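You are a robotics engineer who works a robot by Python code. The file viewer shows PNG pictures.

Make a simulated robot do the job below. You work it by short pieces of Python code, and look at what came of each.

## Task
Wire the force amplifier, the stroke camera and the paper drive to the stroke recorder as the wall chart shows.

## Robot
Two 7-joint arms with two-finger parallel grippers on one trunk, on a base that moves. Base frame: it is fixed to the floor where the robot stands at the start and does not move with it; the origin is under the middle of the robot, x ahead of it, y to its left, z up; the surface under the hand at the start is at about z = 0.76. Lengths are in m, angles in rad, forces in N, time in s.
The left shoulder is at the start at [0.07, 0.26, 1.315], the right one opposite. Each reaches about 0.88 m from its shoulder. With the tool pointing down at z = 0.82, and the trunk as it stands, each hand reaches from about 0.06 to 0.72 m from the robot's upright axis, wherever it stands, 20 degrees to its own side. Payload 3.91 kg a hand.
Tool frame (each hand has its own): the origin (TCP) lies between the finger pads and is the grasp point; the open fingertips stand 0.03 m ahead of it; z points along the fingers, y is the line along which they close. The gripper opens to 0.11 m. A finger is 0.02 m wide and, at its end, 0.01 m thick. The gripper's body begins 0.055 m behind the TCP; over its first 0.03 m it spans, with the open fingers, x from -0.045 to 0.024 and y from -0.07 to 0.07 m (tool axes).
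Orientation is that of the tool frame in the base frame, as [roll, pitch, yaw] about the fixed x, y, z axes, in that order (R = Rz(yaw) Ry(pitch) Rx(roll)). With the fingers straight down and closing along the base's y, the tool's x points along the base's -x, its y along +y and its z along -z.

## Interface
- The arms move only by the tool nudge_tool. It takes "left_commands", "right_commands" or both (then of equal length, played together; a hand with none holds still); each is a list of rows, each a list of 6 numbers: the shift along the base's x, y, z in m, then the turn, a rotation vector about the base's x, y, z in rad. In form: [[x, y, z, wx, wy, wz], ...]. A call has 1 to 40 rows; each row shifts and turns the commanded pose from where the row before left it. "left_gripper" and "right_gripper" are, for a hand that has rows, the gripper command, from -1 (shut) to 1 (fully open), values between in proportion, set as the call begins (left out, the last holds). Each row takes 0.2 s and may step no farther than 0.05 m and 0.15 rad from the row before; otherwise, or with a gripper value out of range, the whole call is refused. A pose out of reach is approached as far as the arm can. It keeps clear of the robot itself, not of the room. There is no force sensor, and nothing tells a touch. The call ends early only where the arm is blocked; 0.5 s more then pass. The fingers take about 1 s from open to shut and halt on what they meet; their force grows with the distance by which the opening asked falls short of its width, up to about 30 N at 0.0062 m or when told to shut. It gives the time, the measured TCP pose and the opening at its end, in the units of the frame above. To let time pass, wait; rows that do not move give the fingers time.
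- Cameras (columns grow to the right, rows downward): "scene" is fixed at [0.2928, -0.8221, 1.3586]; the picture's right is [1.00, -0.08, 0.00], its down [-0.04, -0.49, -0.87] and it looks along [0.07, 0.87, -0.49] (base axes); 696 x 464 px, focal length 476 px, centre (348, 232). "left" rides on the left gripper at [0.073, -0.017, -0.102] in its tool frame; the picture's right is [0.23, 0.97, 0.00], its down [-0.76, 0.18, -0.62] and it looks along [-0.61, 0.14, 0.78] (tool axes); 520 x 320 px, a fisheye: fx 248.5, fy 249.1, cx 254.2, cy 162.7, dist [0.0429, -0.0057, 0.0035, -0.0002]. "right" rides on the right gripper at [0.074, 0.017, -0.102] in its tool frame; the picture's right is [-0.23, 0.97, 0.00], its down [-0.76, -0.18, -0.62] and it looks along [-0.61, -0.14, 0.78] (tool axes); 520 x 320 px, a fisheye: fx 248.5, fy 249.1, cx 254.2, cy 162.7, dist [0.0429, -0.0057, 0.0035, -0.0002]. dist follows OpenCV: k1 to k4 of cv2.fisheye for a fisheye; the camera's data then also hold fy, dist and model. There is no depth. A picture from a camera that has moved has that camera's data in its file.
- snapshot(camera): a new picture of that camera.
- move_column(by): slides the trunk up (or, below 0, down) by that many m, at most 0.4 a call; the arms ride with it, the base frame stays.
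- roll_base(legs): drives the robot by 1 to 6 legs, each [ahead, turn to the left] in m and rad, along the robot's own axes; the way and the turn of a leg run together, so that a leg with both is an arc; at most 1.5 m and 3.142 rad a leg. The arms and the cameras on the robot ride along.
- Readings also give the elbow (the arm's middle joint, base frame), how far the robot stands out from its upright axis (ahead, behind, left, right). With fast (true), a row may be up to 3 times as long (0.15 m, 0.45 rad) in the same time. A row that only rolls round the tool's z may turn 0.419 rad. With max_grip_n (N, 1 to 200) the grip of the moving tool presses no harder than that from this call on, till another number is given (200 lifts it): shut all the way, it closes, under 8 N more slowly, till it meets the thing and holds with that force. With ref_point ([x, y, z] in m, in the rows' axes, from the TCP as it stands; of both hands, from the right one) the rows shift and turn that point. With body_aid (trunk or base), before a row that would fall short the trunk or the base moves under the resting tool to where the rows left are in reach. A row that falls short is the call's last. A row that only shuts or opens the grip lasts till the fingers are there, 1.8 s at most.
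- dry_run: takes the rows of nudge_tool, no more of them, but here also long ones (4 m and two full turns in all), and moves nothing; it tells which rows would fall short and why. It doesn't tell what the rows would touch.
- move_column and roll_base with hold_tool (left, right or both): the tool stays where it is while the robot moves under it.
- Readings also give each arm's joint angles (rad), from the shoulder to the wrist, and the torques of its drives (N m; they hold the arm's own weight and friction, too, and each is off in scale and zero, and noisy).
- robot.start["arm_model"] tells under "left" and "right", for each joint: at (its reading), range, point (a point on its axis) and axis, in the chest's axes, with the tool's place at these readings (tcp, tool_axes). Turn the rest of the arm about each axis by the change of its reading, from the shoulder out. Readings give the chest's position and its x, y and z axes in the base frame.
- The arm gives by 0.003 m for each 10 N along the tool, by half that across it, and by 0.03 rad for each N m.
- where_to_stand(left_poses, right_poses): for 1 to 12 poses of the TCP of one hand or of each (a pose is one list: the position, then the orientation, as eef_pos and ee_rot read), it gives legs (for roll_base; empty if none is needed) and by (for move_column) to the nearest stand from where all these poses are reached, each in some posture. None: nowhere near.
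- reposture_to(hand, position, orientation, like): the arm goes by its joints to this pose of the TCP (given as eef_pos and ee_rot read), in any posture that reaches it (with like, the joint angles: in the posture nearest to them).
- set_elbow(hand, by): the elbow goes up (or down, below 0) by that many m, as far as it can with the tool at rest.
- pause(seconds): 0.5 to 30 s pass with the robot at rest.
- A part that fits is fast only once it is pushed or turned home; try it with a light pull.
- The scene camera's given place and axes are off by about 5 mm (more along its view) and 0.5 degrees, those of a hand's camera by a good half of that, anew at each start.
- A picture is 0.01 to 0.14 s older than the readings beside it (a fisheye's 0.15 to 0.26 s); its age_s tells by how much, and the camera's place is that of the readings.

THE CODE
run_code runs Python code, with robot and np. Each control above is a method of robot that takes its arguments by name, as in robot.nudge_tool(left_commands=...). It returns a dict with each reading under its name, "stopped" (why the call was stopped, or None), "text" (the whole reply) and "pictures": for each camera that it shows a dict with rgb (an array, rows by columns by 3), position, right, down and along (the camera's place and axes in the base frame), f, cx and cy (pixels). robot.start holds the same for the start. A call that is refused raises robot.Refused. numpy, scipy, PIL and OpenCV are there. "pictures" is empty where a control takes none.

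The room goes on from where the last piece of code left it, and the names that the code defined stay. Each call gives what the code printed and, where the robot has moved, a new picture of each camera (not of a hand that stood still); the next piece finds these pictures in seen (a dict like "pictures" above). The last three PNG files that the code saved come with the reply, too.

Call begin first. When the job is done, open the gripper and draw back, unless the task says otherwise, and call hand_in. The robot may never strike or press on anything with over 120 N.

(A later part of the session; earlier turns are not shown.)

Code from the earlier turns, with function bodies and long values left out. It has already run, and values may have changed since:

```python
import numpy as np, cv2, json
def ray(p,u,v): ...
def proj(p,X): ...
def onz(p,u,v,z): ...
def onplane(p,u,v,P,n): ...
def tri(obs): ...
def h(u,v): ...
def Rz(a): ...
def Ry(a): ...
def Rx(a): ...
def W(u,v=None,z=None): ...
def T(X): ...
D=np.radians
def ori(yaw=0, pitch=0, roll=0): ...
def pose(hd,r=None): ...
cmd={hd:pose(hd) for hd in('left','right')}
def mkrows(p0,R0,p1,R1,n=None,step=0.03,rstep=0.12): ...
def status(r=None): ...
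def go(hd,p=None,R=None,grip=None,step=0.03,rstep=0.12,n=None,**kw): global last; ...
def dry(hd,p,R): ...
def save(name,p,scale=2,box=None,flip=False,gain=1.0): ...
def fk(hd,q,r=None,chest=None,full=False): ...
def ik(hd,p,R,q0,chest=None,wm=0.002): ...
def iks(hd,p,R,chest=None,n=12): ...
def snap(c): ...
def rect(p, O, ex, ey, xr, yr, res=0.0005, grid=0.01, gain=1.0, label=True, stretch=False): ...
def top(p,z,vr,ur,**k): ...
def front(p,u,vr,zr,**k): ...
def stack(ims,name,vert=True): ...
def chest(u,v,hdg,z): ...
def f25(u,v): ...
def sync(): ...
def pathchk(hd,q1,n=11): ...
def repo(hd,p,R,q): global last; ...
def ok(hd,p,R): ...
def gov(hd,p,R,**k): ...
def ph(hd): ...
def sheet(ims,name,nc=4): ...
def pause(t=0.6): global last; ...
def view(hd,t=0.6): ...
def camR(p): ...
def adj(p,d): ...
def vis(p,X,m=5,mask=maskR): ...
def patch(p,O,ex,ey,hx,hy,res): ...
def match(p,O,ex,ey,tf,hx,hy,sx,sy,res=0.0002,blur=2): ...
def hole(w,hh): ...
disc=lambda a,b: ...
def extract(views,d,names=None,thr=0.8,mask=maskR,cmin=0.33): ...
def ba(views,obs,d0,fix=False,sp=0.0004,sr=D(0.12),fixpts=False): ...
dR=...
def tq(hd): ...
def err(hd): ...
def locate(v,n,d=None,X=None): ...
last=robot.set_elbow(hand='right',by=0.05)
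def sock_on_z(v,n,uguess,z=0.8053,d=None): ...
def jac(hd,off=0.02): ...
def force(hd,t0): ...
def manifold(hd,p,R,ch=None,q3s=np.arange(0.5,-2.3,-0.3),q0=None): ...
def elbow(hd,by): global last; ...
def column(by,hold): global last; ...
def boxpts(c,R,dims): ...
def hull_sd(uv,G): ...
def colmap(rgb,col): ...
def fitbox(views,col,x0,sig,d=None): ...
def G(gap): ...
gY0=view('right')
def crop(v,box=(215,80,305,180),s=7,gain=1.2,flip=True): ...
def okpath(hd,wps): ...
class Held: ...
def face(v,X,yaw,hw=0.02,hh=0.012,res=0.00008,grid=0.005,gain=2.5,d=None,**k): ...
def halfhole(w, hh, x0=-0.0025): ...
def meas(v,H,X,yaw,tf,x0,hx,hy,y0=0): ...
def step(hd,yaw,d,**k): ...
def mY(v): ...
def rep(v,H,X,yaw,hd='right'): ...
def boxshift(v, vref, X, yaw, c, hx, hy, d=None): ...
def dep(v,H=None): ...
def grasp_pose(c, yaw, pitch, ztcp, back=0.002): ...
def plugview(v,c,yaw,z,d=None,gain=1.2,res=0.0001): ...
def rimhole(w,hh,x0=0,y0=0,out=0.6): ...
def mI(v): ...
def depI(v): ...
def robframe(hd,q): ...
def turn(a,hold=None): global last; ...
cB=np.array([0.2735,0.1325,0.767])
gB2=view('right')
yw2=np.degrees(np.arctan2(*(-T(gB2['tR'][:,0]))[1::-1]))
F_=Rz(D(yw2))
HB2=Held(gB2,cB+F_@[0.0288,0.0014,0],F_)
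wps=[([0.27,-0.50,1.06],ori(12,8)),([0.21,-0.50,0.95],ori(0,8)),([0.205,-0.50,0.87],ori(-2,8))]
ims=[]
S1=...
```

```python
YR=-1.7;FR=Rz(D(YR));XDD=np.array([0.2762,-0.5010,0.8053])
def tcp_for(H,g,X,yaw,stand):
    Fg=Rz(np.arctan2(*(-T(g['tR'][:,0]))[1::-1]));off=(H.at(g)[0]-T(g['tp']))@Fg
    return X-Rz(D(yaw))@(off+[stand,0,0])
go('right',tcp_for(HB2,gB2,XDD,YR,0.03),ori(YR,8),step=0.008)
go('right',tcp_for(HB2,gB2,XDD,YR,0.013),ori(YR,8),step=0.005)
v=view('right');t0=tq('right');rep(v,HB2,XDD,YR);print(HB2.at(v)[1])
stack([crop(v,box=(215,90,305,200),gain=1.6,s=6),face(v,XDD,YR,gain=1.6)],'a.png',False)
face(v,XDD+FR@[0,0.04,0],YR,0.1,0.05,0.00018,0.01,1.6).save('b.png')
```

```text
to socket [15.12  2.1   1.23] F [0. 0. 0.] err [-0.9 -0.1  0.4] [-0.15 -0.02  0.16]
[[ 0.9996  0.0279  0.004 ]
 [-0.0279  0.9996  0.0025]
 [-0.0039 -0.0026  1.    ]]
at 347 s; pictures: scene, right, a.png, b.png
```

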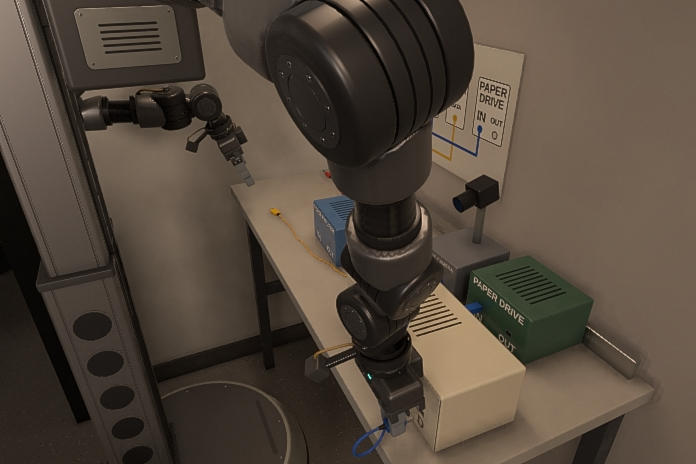

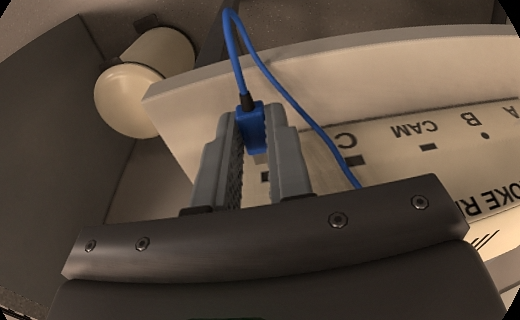

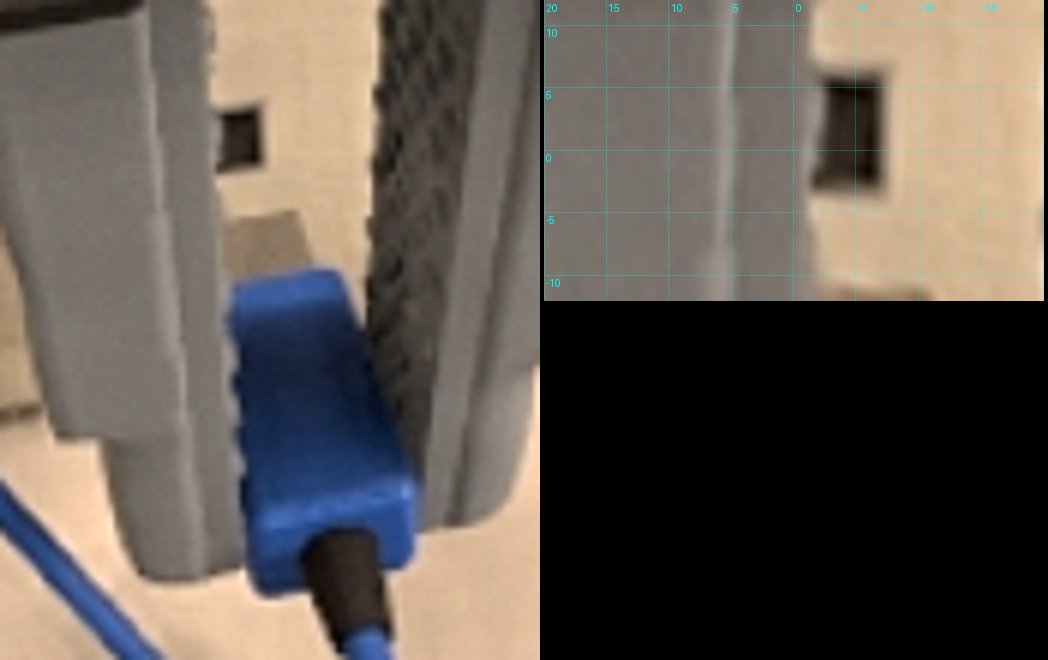

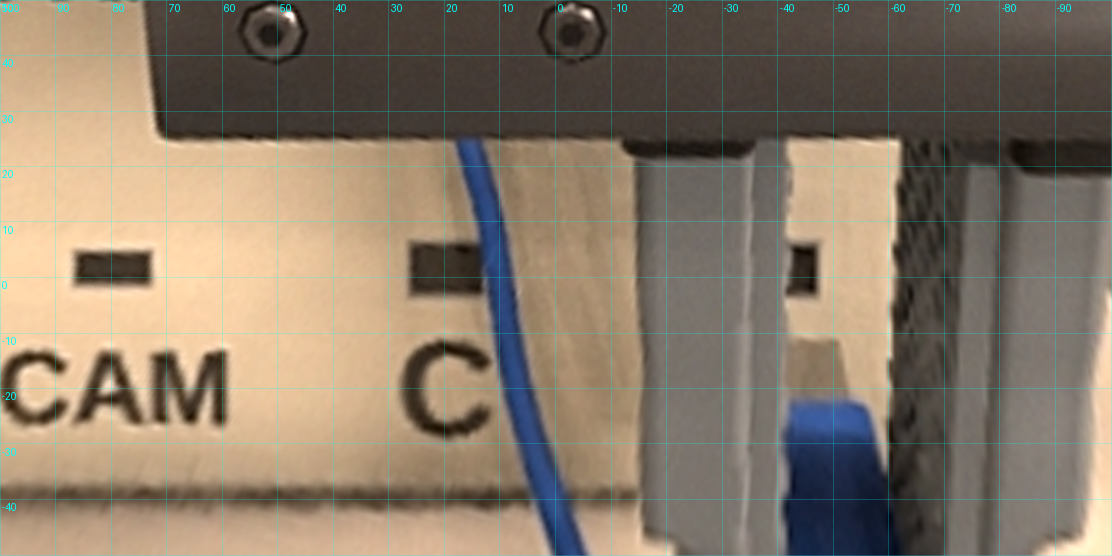

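```python
XDD=np.array([0.2770,-0.5010,0.8053])
def mD(v):
    a,b,c=meas(v,HB2,XDD+FR@[0,0.120,0],YR,hole(.014,.0064),0,0.01,0.006);a=a-[0,0.12,0];b=b-[0,0.12,0]
    a2,_,c2=meas(v,HB2,XDD,YR,lambda a,b:1.-((a>0)&(b<0)),-0.007,0.0028,0.0028,0.0049)
    print('via CAM',np.round(a*1000,2),'c%.2f'%c,'D corner',np.round(a2*1000,2),'c%.2f'%c2,'readings',np.round(b*1000,2),*err('right'));return a,a2,b
a,a2,b=mD(v);ims=[]
for i in range(4):
    step('right',YR,[0.003,(a[1]+a2[1])/2*0.7,((a[2]+b[2])/2-0.0004)*0.6],step=0.002);v=view('right');a,a2,b=mD(v);ims.append(crop(v,box=(225,135,295,195),gain=1.8,s=5))
sheet(ims,'a.png',4)
```

```text
via CAM [15.92  2.49  2.25] c0.99 D corner [15.92  1.78  1.86] c0.98 readings [15.92  2.13  1.23] [-0.9 -0.1  0.4] [-0.15 -0.02  0.16]
via CAM [12.53  0.8   1.06] c0.99 D corner [12.53 -0.26  0.81] c0.99 readings [12.53 -0.35  1.57] [-1.   0.2 -0.8] [-0.15 -0.02  0.16]
via CAM [9.11 0.38 0.81] c0.99 D corner [ 9.11 -0.29  0.56] c0.99 readings [ 9.11 -0.44  1.14] [-1.  -0.3  0.4] [-0.15 -0.02  0.16]
via CAM [ 5.7  -0.26  1.02] c0.99 D corner [5.7  0.09 0.59] c0.98 readings [ 5.7  -0.56  1.43] [-1.5 -0.7 -0.3] [-0.15 -0.02  0.16]
via CAM [ 4.35  1.26 -0.97] c0.99 D corner [ 4.35 -0.3  -1.11] c0.98 readings [ 4.35 -0.84 -0.04] [-2.2 -0.1  0.6] [-0.15 -0.02  0.16]
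at 353 s; pictures: scene, right, a.png
```

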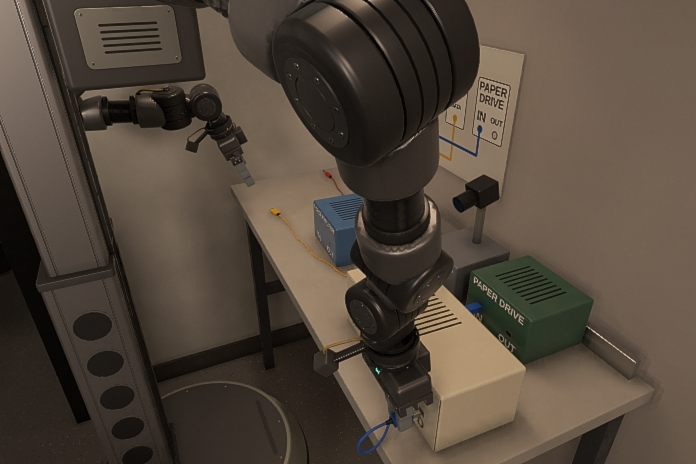

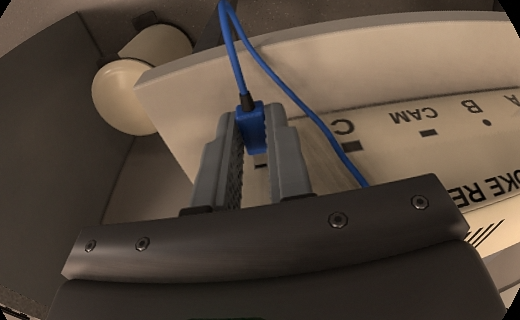

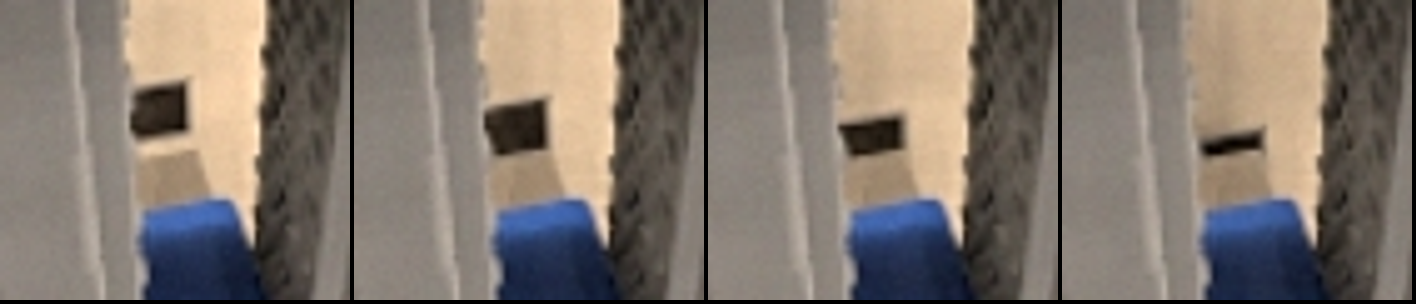

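```python
XDD=np.array([0.2763,-0.5012,0.8053]);t0=tq('right');vref=v;ims=[]
def depD(v):
    b,F=rep(v,HB2,XDD,YR);s_=boxshift(v,vref,XDD,YR,(0.12,-0.012),0.024,0.018);print('   box',*s_,'depth',round(-b[0]*1000-s_[1],1));return b,F
for dd in ([0.002,-0.0002,-0.0002],[0.002,0,0],[0.002,0,0],[0.002,0,0]):
    step('right',YR,dd,step=0.001);v=view('right');b,F=depD(v);ims.append(crop(v,box=(225,135,295,195),gain=1.8,s=5))
    if F[0]>6:break
sheet(ims,'a.png',4)
```

```text
to socket [ 0.86 -0.43 -0.19] F [ 0.1 -0.3  1.9] err [-1.6 -0.7  0.3] [-0.15 -0.02  0.16]
   box 0.99 1.1 -0.3 depth -2.0
to socket [ 0.76 -0.52 -0.24] F [ 0.2 -0.2  1.6] err [-1.7  0.4 -0.8] [-0.15 -0.02  0.16]
   box 0.99 0.5 0.0 depth -1.3
to socket [-1.02 -0.99  1.11] F [ 0.8 -0.3  8.2] err [-2.5 -0.4  0.2] [-0.03  0.21  0.18]
   box 0.99 -0.7 0.0 depth 1.7
to socket [-4.72 -0.13  1.05] F [ 2.5 -0.8  9.1] err [-3.7  0.5  0.7] [-0.08  0.38  0.23]
   box 0.99 2.0 -0.3 depth 2.7
at 358 s; pictures: scene, right, a.png
```

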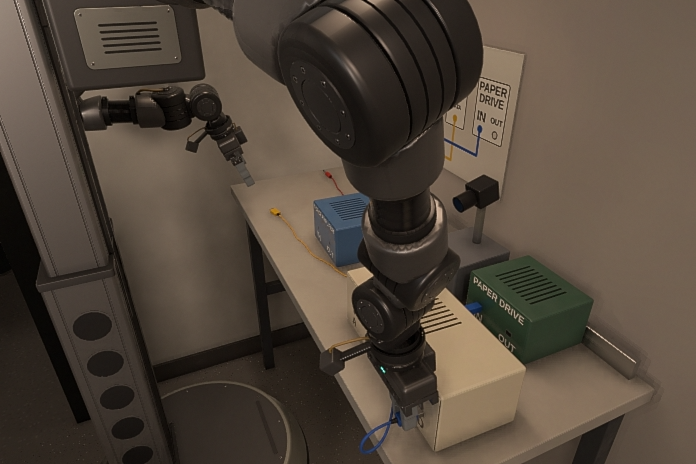

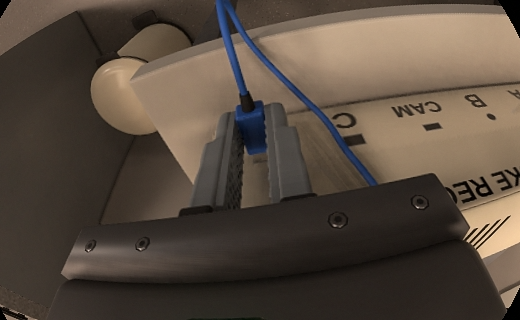

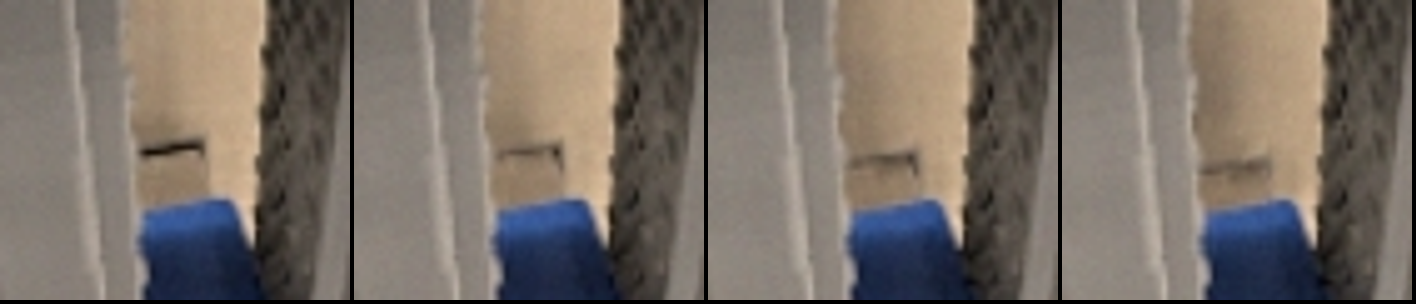

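```python
ims=[]
step('right',YR,[0,0,-0.0011])
for i in range(9):
    step('right',YR,[0.002,0,0],step=0.001);v=view('right');b,F=depD(v);ims.append(crop(v,box=(225,135,295,195),gain=1.8,s=5))
    if F[0]>21:break
sheet(ims,'a.png',4)
```

```text
to socket [-3.91 -0.05  1.39] F [ 3.7 -1.   6.6] err [-3.5 -1.2  0.5] [-0.08  0.21  0.06]
   box 0.99 -0.1 -0.6 depth 4.0
to socket [-6.63  0.45  2.34] F [ 3.2 -0.7  6.4] err [-3.9 -1.2 -0.4] [-0.08  0.21  0.06]
   box 0.98 -0.7 -1.8 depth 7.3
to socket [-7.73  0.5   1.3 ] F [ 4.7 -0.4  8. ] err [-5.7 -1.1 -0.3] [-0.25  0.44  0.2 ]
   box 0.99 1.1 -0.9 depth 6.6
to socket [-7.22 -0.16  1.77] F [ 6.5 -1.6  8.3] err [-7.  -0.3  1.7] [-0.13  0.56  0.22]
   box 0.99 -0.4 -0.9 depth 7.6
to socket [-7.82 -0.04  2.08] F [ 8.7 -1.4 13.1] err [-8.  -0.4  0.9] [-0.02  0.61  0.35]
   box 0.98 -0.7 -0.9 depth 8.5
to socket [-9.38 -0.36  0.24] F [10.7 -2.7 14.1] err [-9.1 -0.9  0.6] [-0.07  0.9   0.4 ]
   box 0.99 2.0 0.9 depth 7.4
to socket [-9.82  0.98  0.68] F [10.3 -2.1 12.3] err [-9.3 -1.2  1.6] [-0.12  0.84  0.22]
   box 0.99 1.4 -1.2 depth 8.4
to socket [-13.2   -0.25   2.1 ] F [ 9.5 -1.1 14.5] err [-9.3 -0.8  0.2] [-0.24  0.84  0.21]
   box 0.99 0.2 -0.6 depth 13.0
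to socket [-14.22   0.11   2.36] F [12.3 -2.3 18.9] err [-11.1  -0.8   0.3] [-0.12  1.13  0.28]
   box 0.99 1.1 -1.2 depth 13.1
at 369 s; pictures: scene, right, a.png
```

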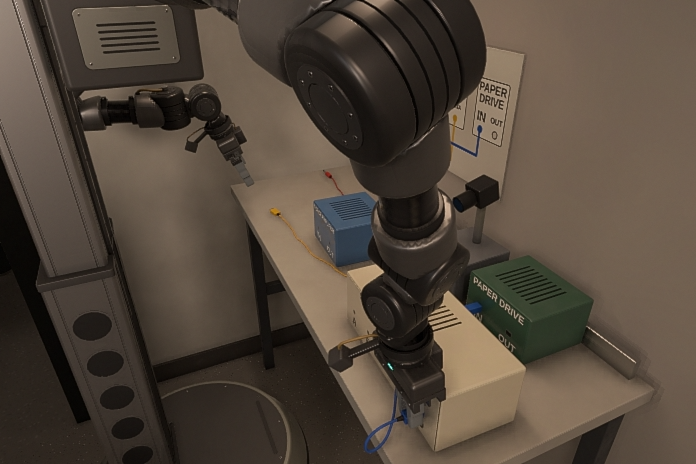

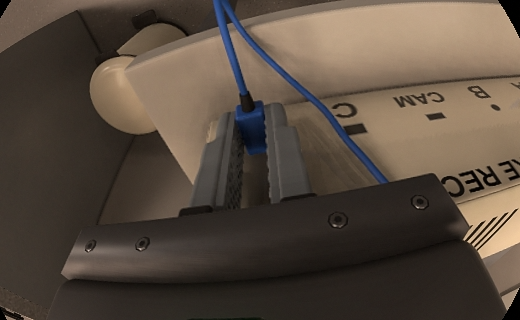

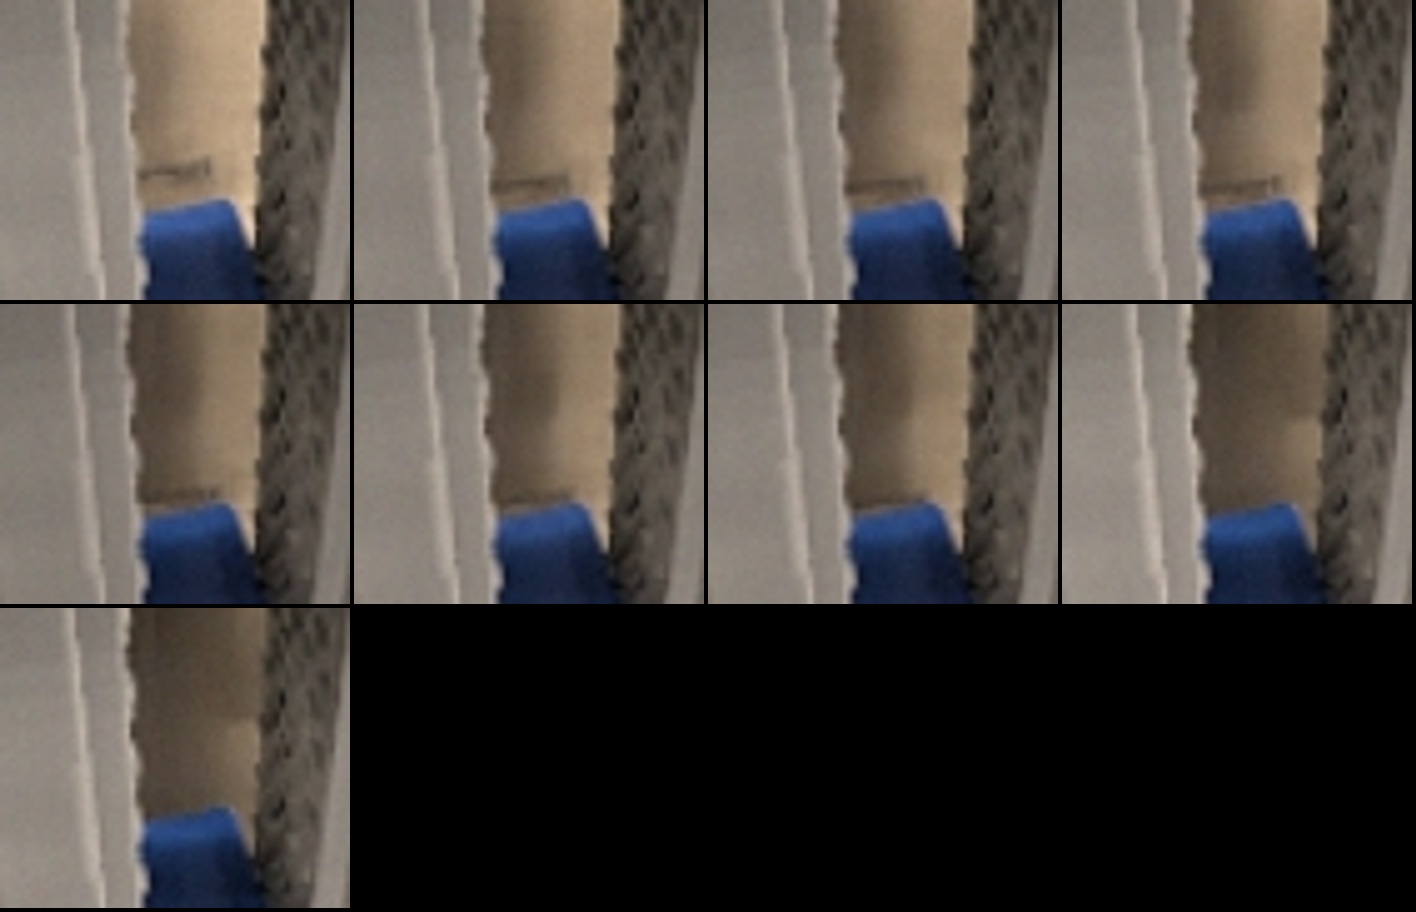

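```python
step('right',YR,[0.002,0,-0.0015],step=0.001);v=view('right');depD(v)
e=err('right')[0]@FR/1000
step('right',YR,[e[0]+0.002,0,0.0012],step=0.002);v=view('right');depD(v)
for i in range(5):
    step('right',YR,[-0.0015,0,0],step=0.001);v=view('right');b,F=depD(v)
    if F[0]<-3:break
step('right',YR,[0.007,0,0],step=0.002);v=view('right');depD(v)
step('right',YR,[-0.004,0,0],step=0.002)
go('right',grip=G(0.028),n=4)
v1=view('right')
step('right',YR,[-0.004,0,0.035],step=0.006)
v2=view('right')
go('right',[0.25,-0.505,0.925],ori(YR,0),step=0.012)
v3=view('right')
stack([crop(v1,gain=1.8),top(adj(v3,dR),0.812,(-0.55,-0.45),(0.2,0.3),res=0.0002,gain=1.4)],'a.png',False)
```

```text
to socket [-14.24   0.1    2.38] F [15.2 -1.3 13.8] err [-13.1  -0.7   1.7] [-0.23  1.13  0.26]
   box 0.99 1.1 -1.2 depth 13.1
to socket [-13.54  -0.82   1.94] F [-1.8  0.2  0. ] err [-2.5 -1.   0.1] [-0.09 -0.02  0.23]
   box 0.98 0.8 0.0 depth 12.7
to socket [-13.58   0.06   1.85] F [-3.2  2.  -1.8] err [-1.  -0.9  0. ] [ 0.02 -0.31  0.07]
   box 0.98 0.8 -0.9 depth 12.8
to socket [-13.21  -0.74   1.78] F [ 4.8 -0.1 10.8] err [-7.7 -0.8  0.3] [-0.13  0.5   0.28]
   box 0.99 0.5 0.0 depth 12.7
at 382 s; pictures: scene, right, a.png
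```

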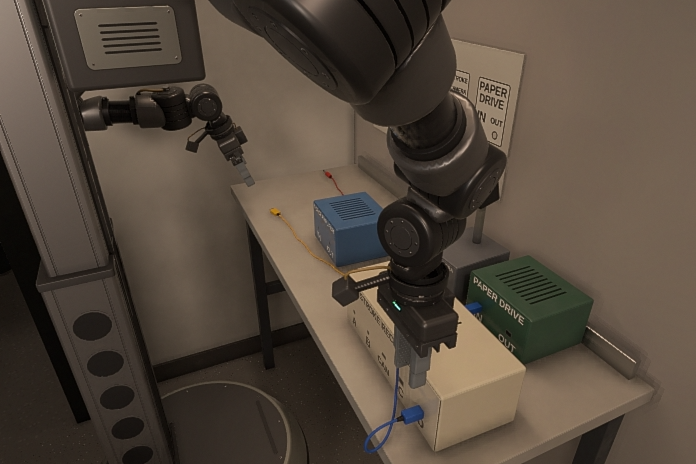

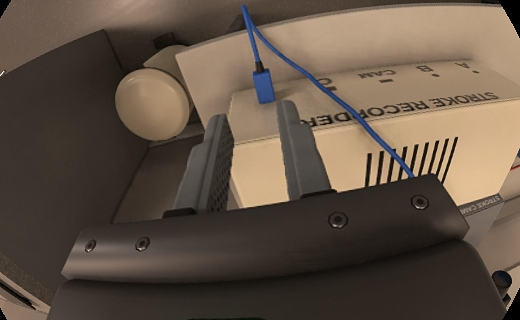

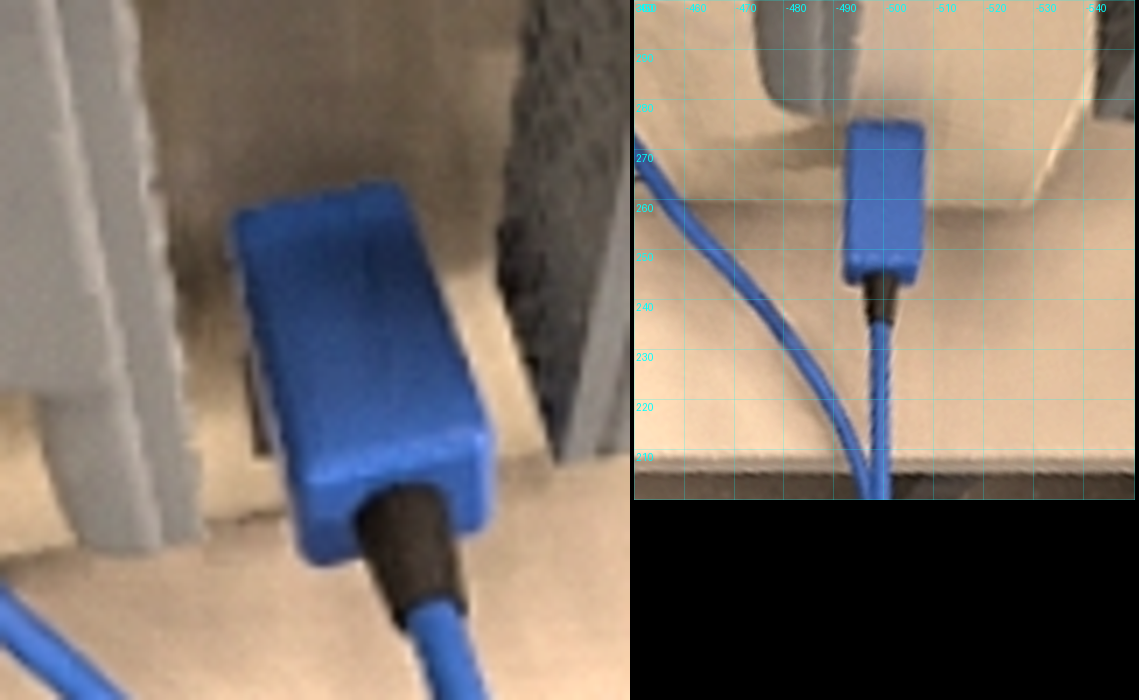

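```python
wps=[([0.27,-0.48,0.98],ori(10,0)),([0.33,-0.10,0.98],ori(65,5))]
assert okpath('right',wps)
for p,R in wps: go('right',p,R,step=0.03)
turn(28)
wps=[([0.295,0.24,0.88],ori(90,8)),([0.29,0.275,0.835],ori(90,8))]
assert okpath('right',wps+[([0.29,0.275,0.792],ori(90,8))])
for p,R in wps: go('right',p,R,step=0.025)
v=view('right');ph('right')
top(adj(v,dR),0.770,(0.22,0.33),(0.25,0.33),res=0.00013,grid=0.01).save('a.png')
```

```text
None
[-0.0398, -0.0018, 0.837]
left [0.0553 0.3941 0.8962] [-0.618, 0.143, -0.023, 2.292, 0.014, -1.295, 0.019] elb [-0.29  0.23  1.07]
right [0.3381 0.0814 0.9804] [1.391, 0.297, -1.976, 2.122, -1.187, -0.433, 2.204] elb [ 0.51 -0.09  1.32]
right [0.2893 0.2749 0.8356] [1.089, -0.199, -2.039, 1.169, -0.916, -0.34, 1.847] elb [0.38 0.06 1.21]
at 393 s; pictures: scene, right, left, a.png
```

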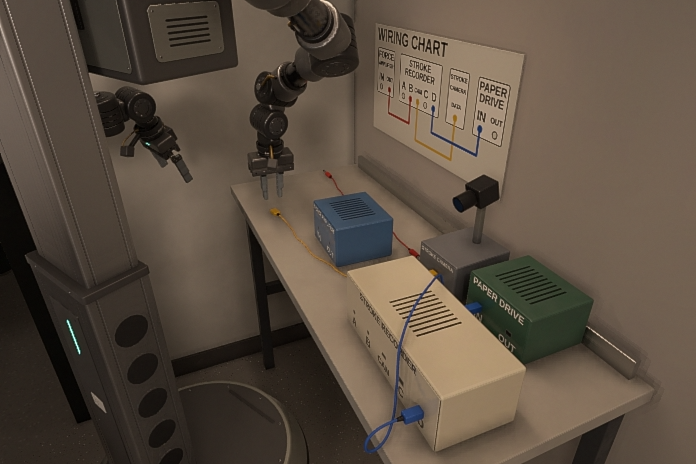

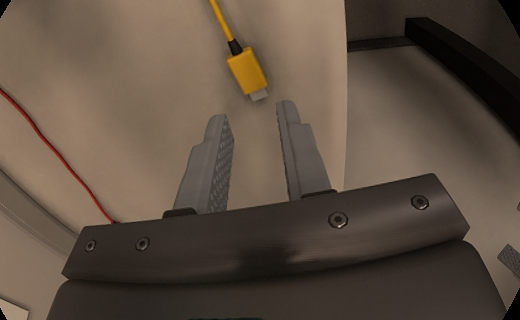

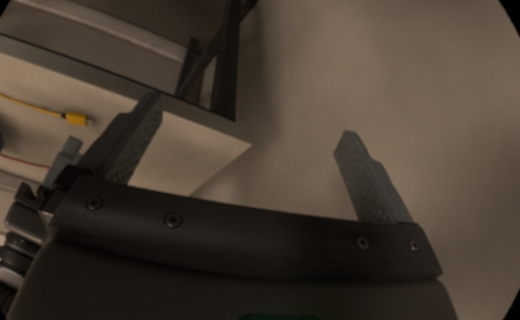

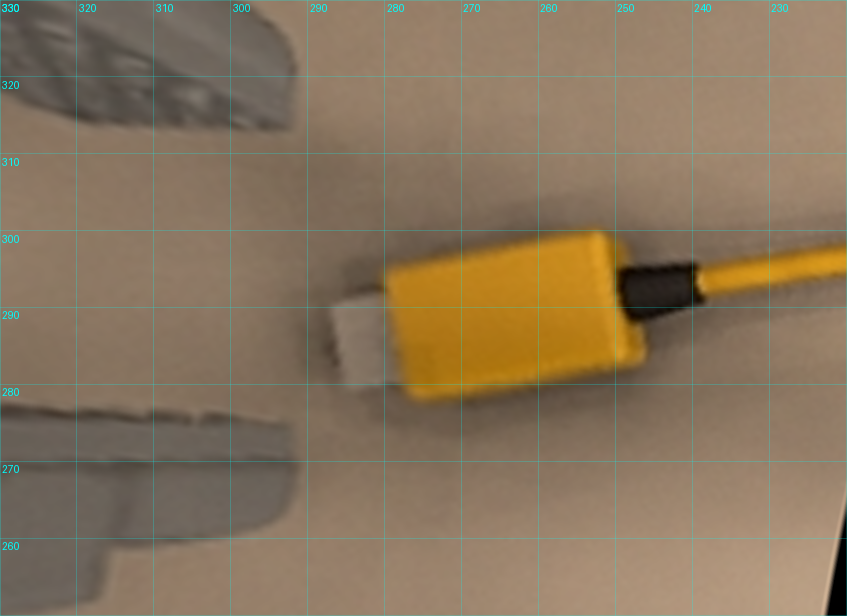

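```python
cY=np.array([0.2888,0.2645,0.7652]);yw=100
gp,gR=grasp_pose(cY,yw,8,0.7918)
go('right',gp+[0,0,0.018],gR,grip=G(0.034),step=0.01)
pause(0.5);e=err('right')[0]/1000;print(e)
go('right',gp-e*[1,1,0.5],gR,step=0.005)
v=view('right');print(T(pose('right')[0])-gp)
stack([crop(v,s=6),plugview(v,cY,yw,0.770)],'a.png',False)
```

```text
[0.0004 0.0002 0.0003]
[-0.0013 -0.0004 -0.0004]
at 396 s; pictures: scene, right, a.png
```

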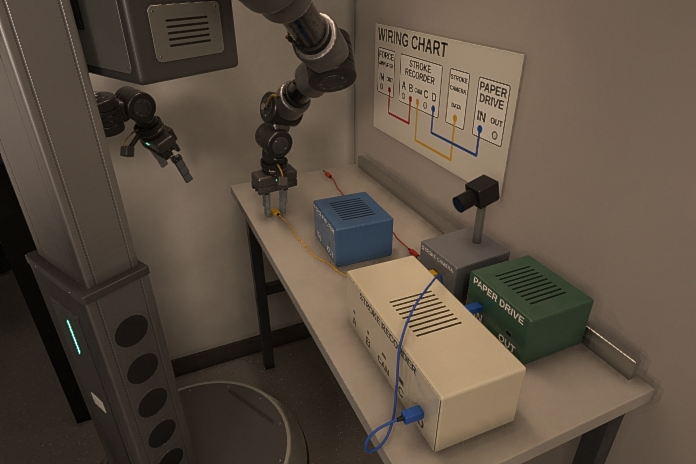

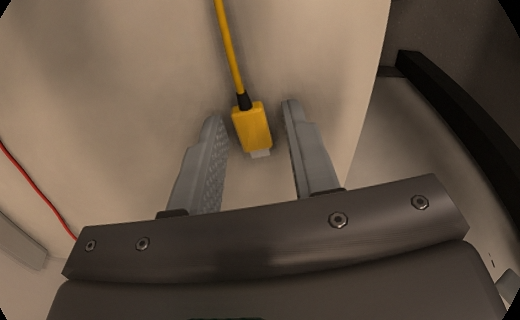

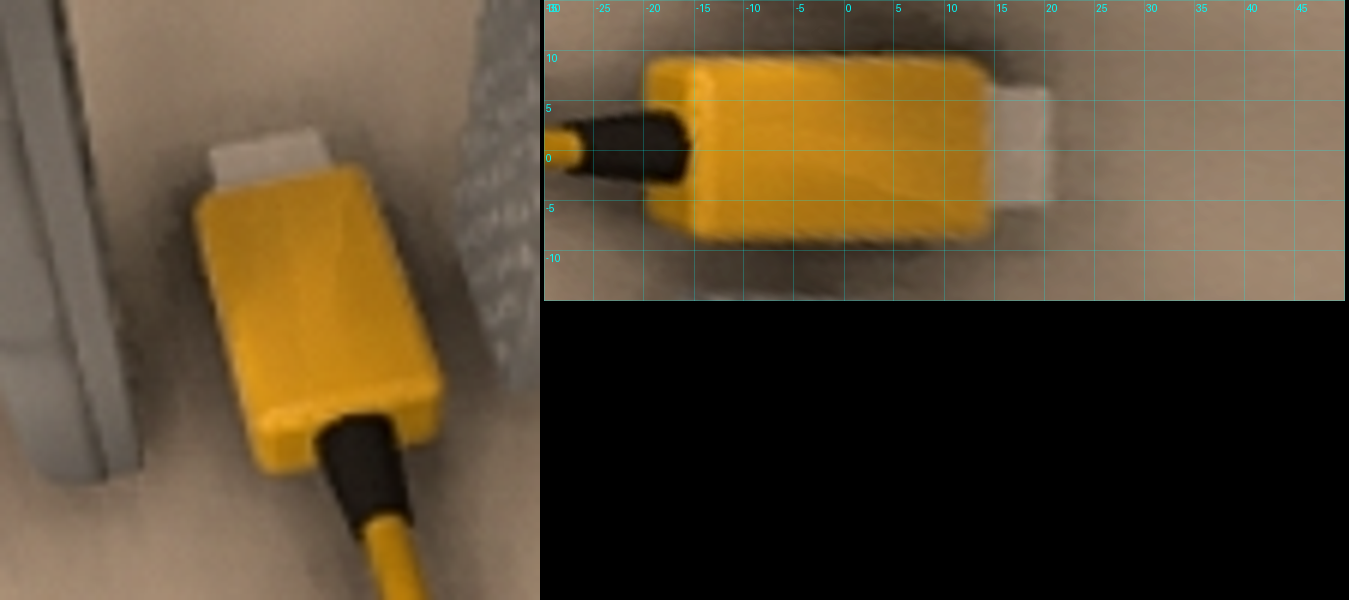

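```python
go('right',grip=G(0.020),n=3)
go('right',grip=-1,n=4)
gY2=view('right');print(T(pose('right')[0]),last['right_finger_gap'])
yw2=np.degrees(np.arctan2(*(-T(gY2['tR'][:,0]))[1::-1]));print(yw2)
stack([plugview(gY2,cY,yw2,0.770),plugview(gY2,cY,yw2,0.7674)],'b.png')
go('right',T(cmd['right'][0])+[0.0,-0.008,0.035],step=0.008)
assert ok('right',[0.30,0.12,0.95],ori(95,8))
go('right',[0.30,0.12,0.95],ori(95,8),step=0.015)
gY3=view('right');print(last['right_finger_gap'])
sheet([crop(gY0,s=5),crop(gY2,s=5),crop(gY3,s=5)],'a.png',3)
```

```text
[0.2885 0.2587 0.7912] 0.0169
99.89672729077665
0.0169
at 404 s; pictures: scene, right, b.png, a.png
```

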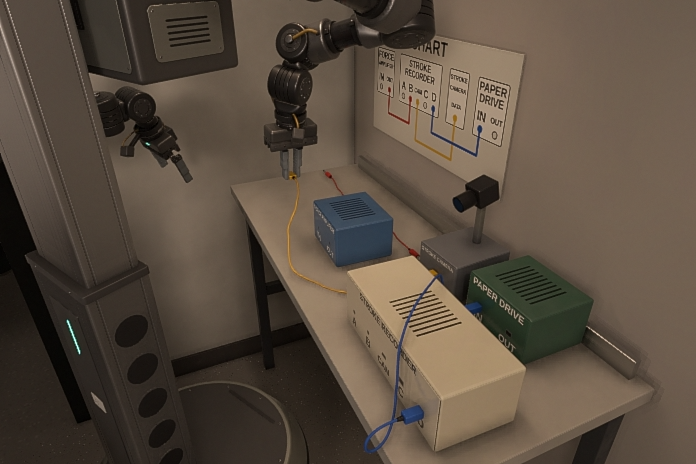

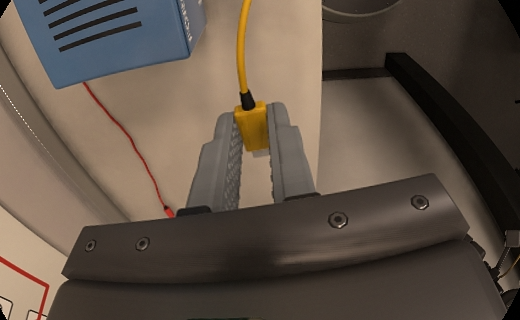

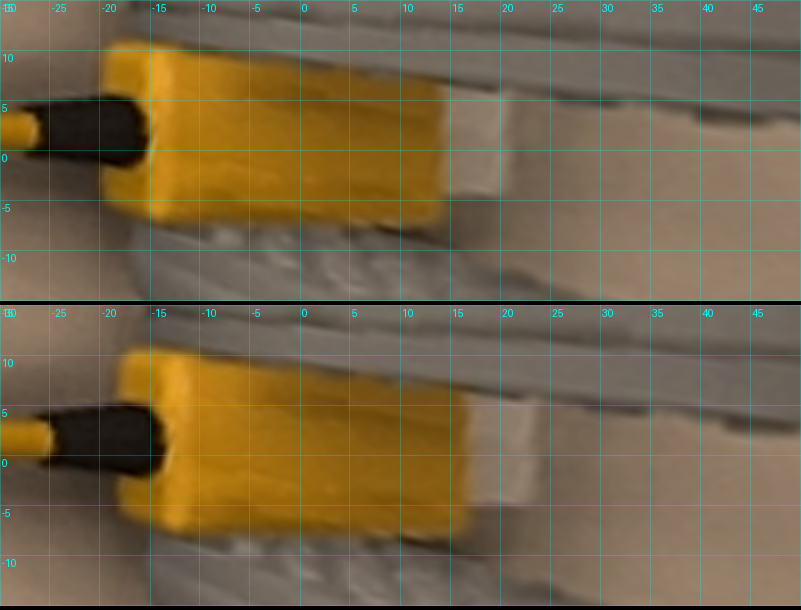

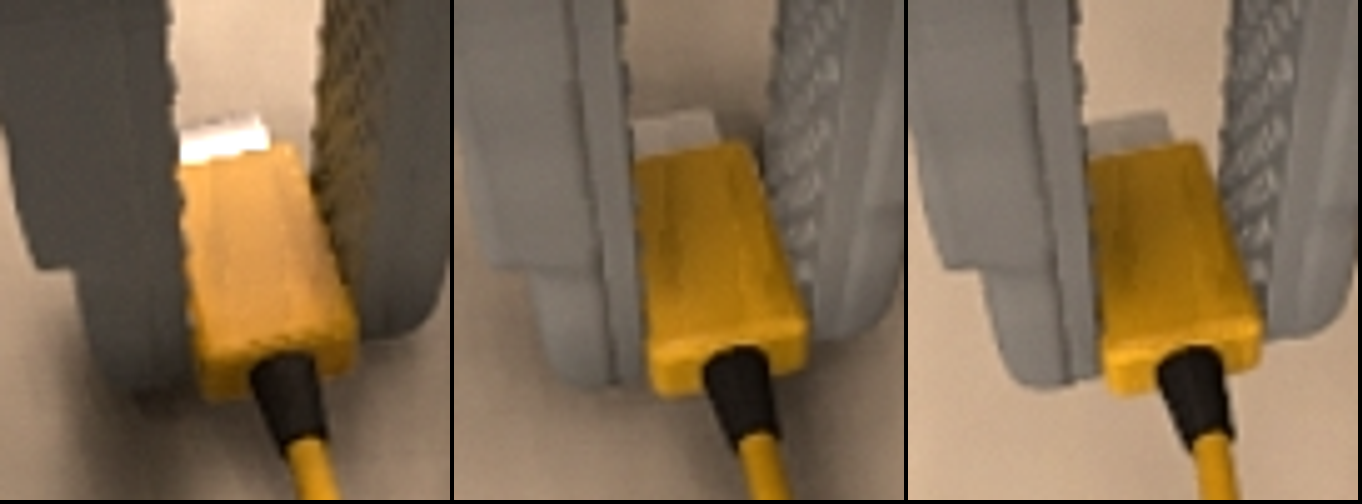

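```python
F_=Rz(D(yw2));HY2=Held(gY2,cY+F_@[0.0232,0.0009,0],F_);print((HY2.at(gY2)[0]-T(gY2['tp']))@F_)
turn(-38)
ims=[crop(snap('scene'),box=(220,150,540,464),s=2,gain=1.6,flip=False)]
wps=[([0.23,-0.22,0.92],ori(35,8)),([0.205,-0.33,0.89],ori(10,8))]
assert okpath('right',wps+[([0.21,-0.38,0.83],ori(-2,8)),([0.27,-0.38,0.83],ori(-2,8))])
for p,R in wps:
    go('right',p,R,step=0.015,rstep=0.08);pause(0.5);ph('right')
ims.append(crop(snap('scene'),box=(220,150,540,464),s=2,gain=1.6,flip=False))
sheet(ims,'a.png',2)
```

```text
[ 0.0288 -0.0004 -0.026 ]
None
[-0.0387, -0.0024, 0.176]
left [0.2702 0.2585 0.8968] [-0.618, 0.138, -0.037, 2.293, 0.073, -1.297, -0.037] elb [-0.1   0.34  1.07]
right [ 0.2963 -0.1067  0.9511] [1.278, 0.19, -1.948, 2.032, -1.178, -0.534, 2.175] elb [ 0.33 -0.36  1.28]
right [ 0.2301 -0.2221  0.9205] [1.168, 0.511, -2.047, 2.225, -1.11, -0.792, 2.382] elb [ 0.27 -0.47  1.25]
right [ 0.2044 -0.3331  0.8891] [1.042, 0.902, -2.012, 2.164, -0.81, -0.819, 2.218] elb [ 0.15 -0.57  1.25]
at 412 s; pictures: scene, right, left, a.png
```

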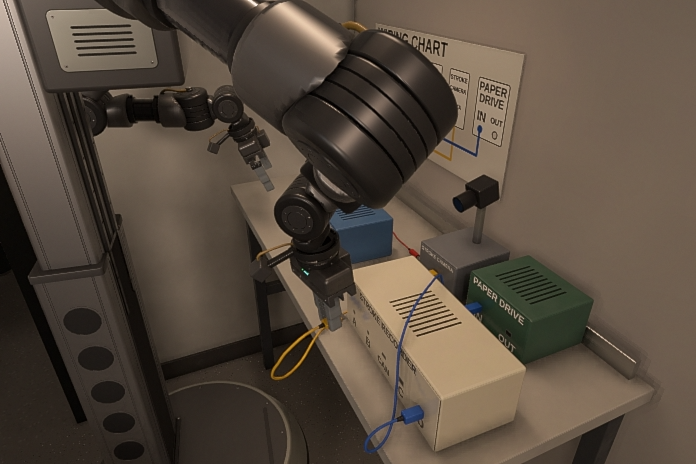

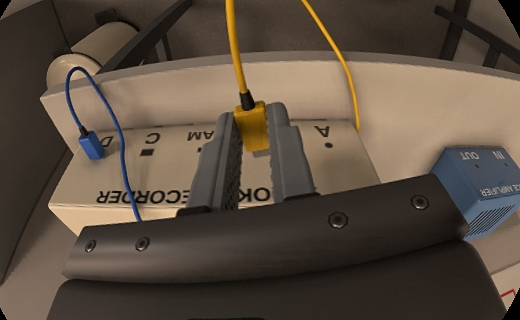

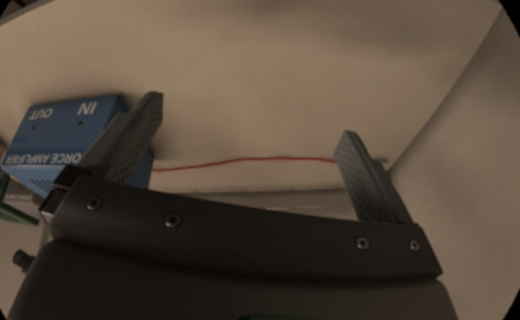

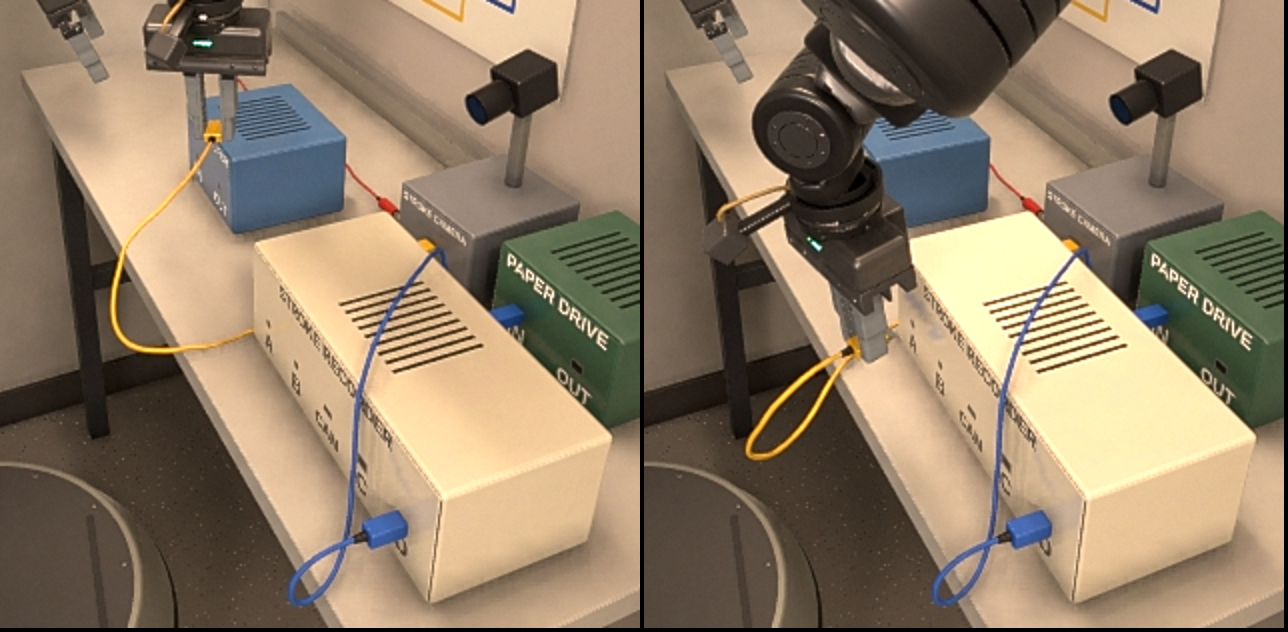

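```python
XC=np.array([0.2799,-0.3810,0.8053])
go('right',tcp_for(HY2,gY2,XC,YR,0.035)+[0,0,0.02],ori(YR,8),step=0.012)
go('right',tcp_for(HY2,gY2,XC,YR,0.024),step=0.006)
go('right',tcp_for(HY2,gY2,XC,YR,0.014),step=0.004)
v=view('right');t0=tq('right');rep(v,HY2,XC,YR);print(HY2.at(v)[1])
stack([crop(v,box=(215,90,305,200),gain=1.6,s=6),face(v,XC,YR,gain=1.6)],'a.png',False)
face(v,XC,YR,0.1,0.05,0.00018,0.01,1.6).save('b.png')
```

```text
to socket [13.16  1.21  0.4 ] F [0. 0. 0.] err [-1.  -1.5 -0.8] [-0.03 -0.02  0.01]
[[ 0.9995  0.0329 -0.003 ]
 [-0.0329  0.9995  0.0022]
 [ 0.0031 -0.0021  1.    ]]
at 416 s; pictures: scene, right, a.png, b.png
```

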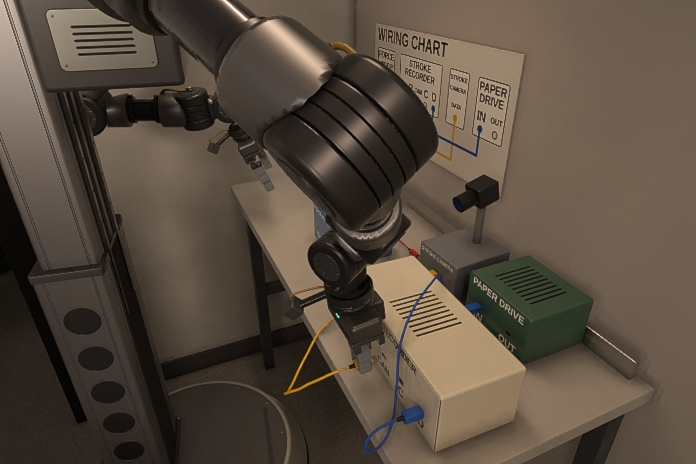

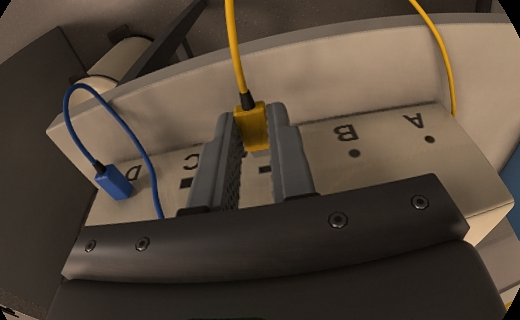

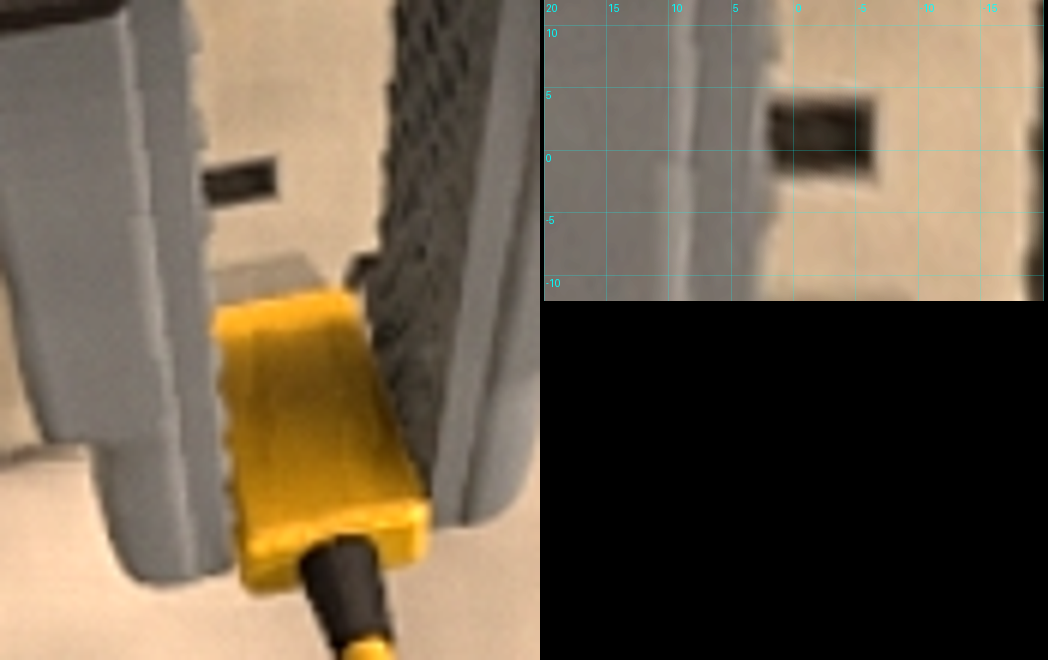

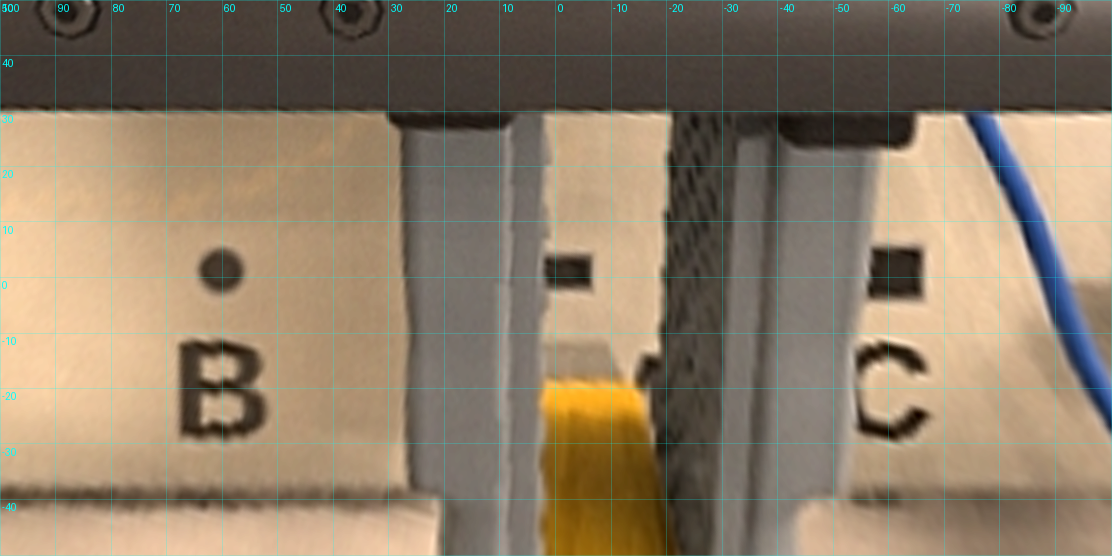

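```python
def mC(v):
    a,b,c=meas(v,HY2,XC+FR@[0,0.060,0],YR,disc,0,0.007,0.007);a=a-[0,0.06,0];b=b-[0,0.06,0]
    a2,_,c2=meas(v,HY2,XC,YR,lambda a,b:1.-((a>0)&(b<0)),-0.0068,0.0026,0.0024,0.0031)
    print('via B',np.round(a*1000,2),'c%.2f'%c,'corner',np.round(a2*1000,2),'c%.2f'%c2,'readings',np.round(b*1000,2),*err('right'));return a,a2,b
a,a2,b=mC(v);ims=[]
for i in range(4):
    step('right',YR,[0.0025,(a[1]+a2[1])/2*0.7,((a[2]+b[2])/2-0.0003)*0.5],step=0.002);v=view('right');a,a2,b=mC(v);ims.append(crop(v,box=(225,130,295,190),gain=1.8,s=5))
sheet(ims,'a.png',4)
```

```text
via B [13.16  1.42  1.65] c0.99 corner [13.16  1.55  1.42] c0.99 readings [13.16  1.21  0.4 ] [-1.  -1.5 -0.8] [-0.03 -0.02  0.01]
via B [11.85  1.04 -0.22] c0.99 corner [11.85  0.59 -0.34] c0.99 readings [11.85 -0.13 -0.43] [ 0.5 -1.4  0.7] [-0.03 -0.02  0.01]
via B [ 9.52  0.93 -0.42] c0.98 corner [ 9.52  0.23 -0.44] c0.98 readings [9.52 1.6  0.83] [-0.3 -0.  -0.2] [-0.03 -0.02  0.01]
via B [ 6.52 -0.56  1.08] c0.97 corner [ 6.52 -0.7   0.83] c0.98 readings [ 6.52 -1.38  1.92] [-0.6 -1.2  0.9] [-0.03 -0.02  0.01]
via B [ 5.45  0.79 -0.53] c0.97 corner [ 5.45  0.11 -0.63] c0.99 readings [5.45 0.82 0.13] [-0.5 -2.4 -0.8] [-0.15 -0.02 -0.01]
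at 422 s; pictures: scene, right, a.png
```

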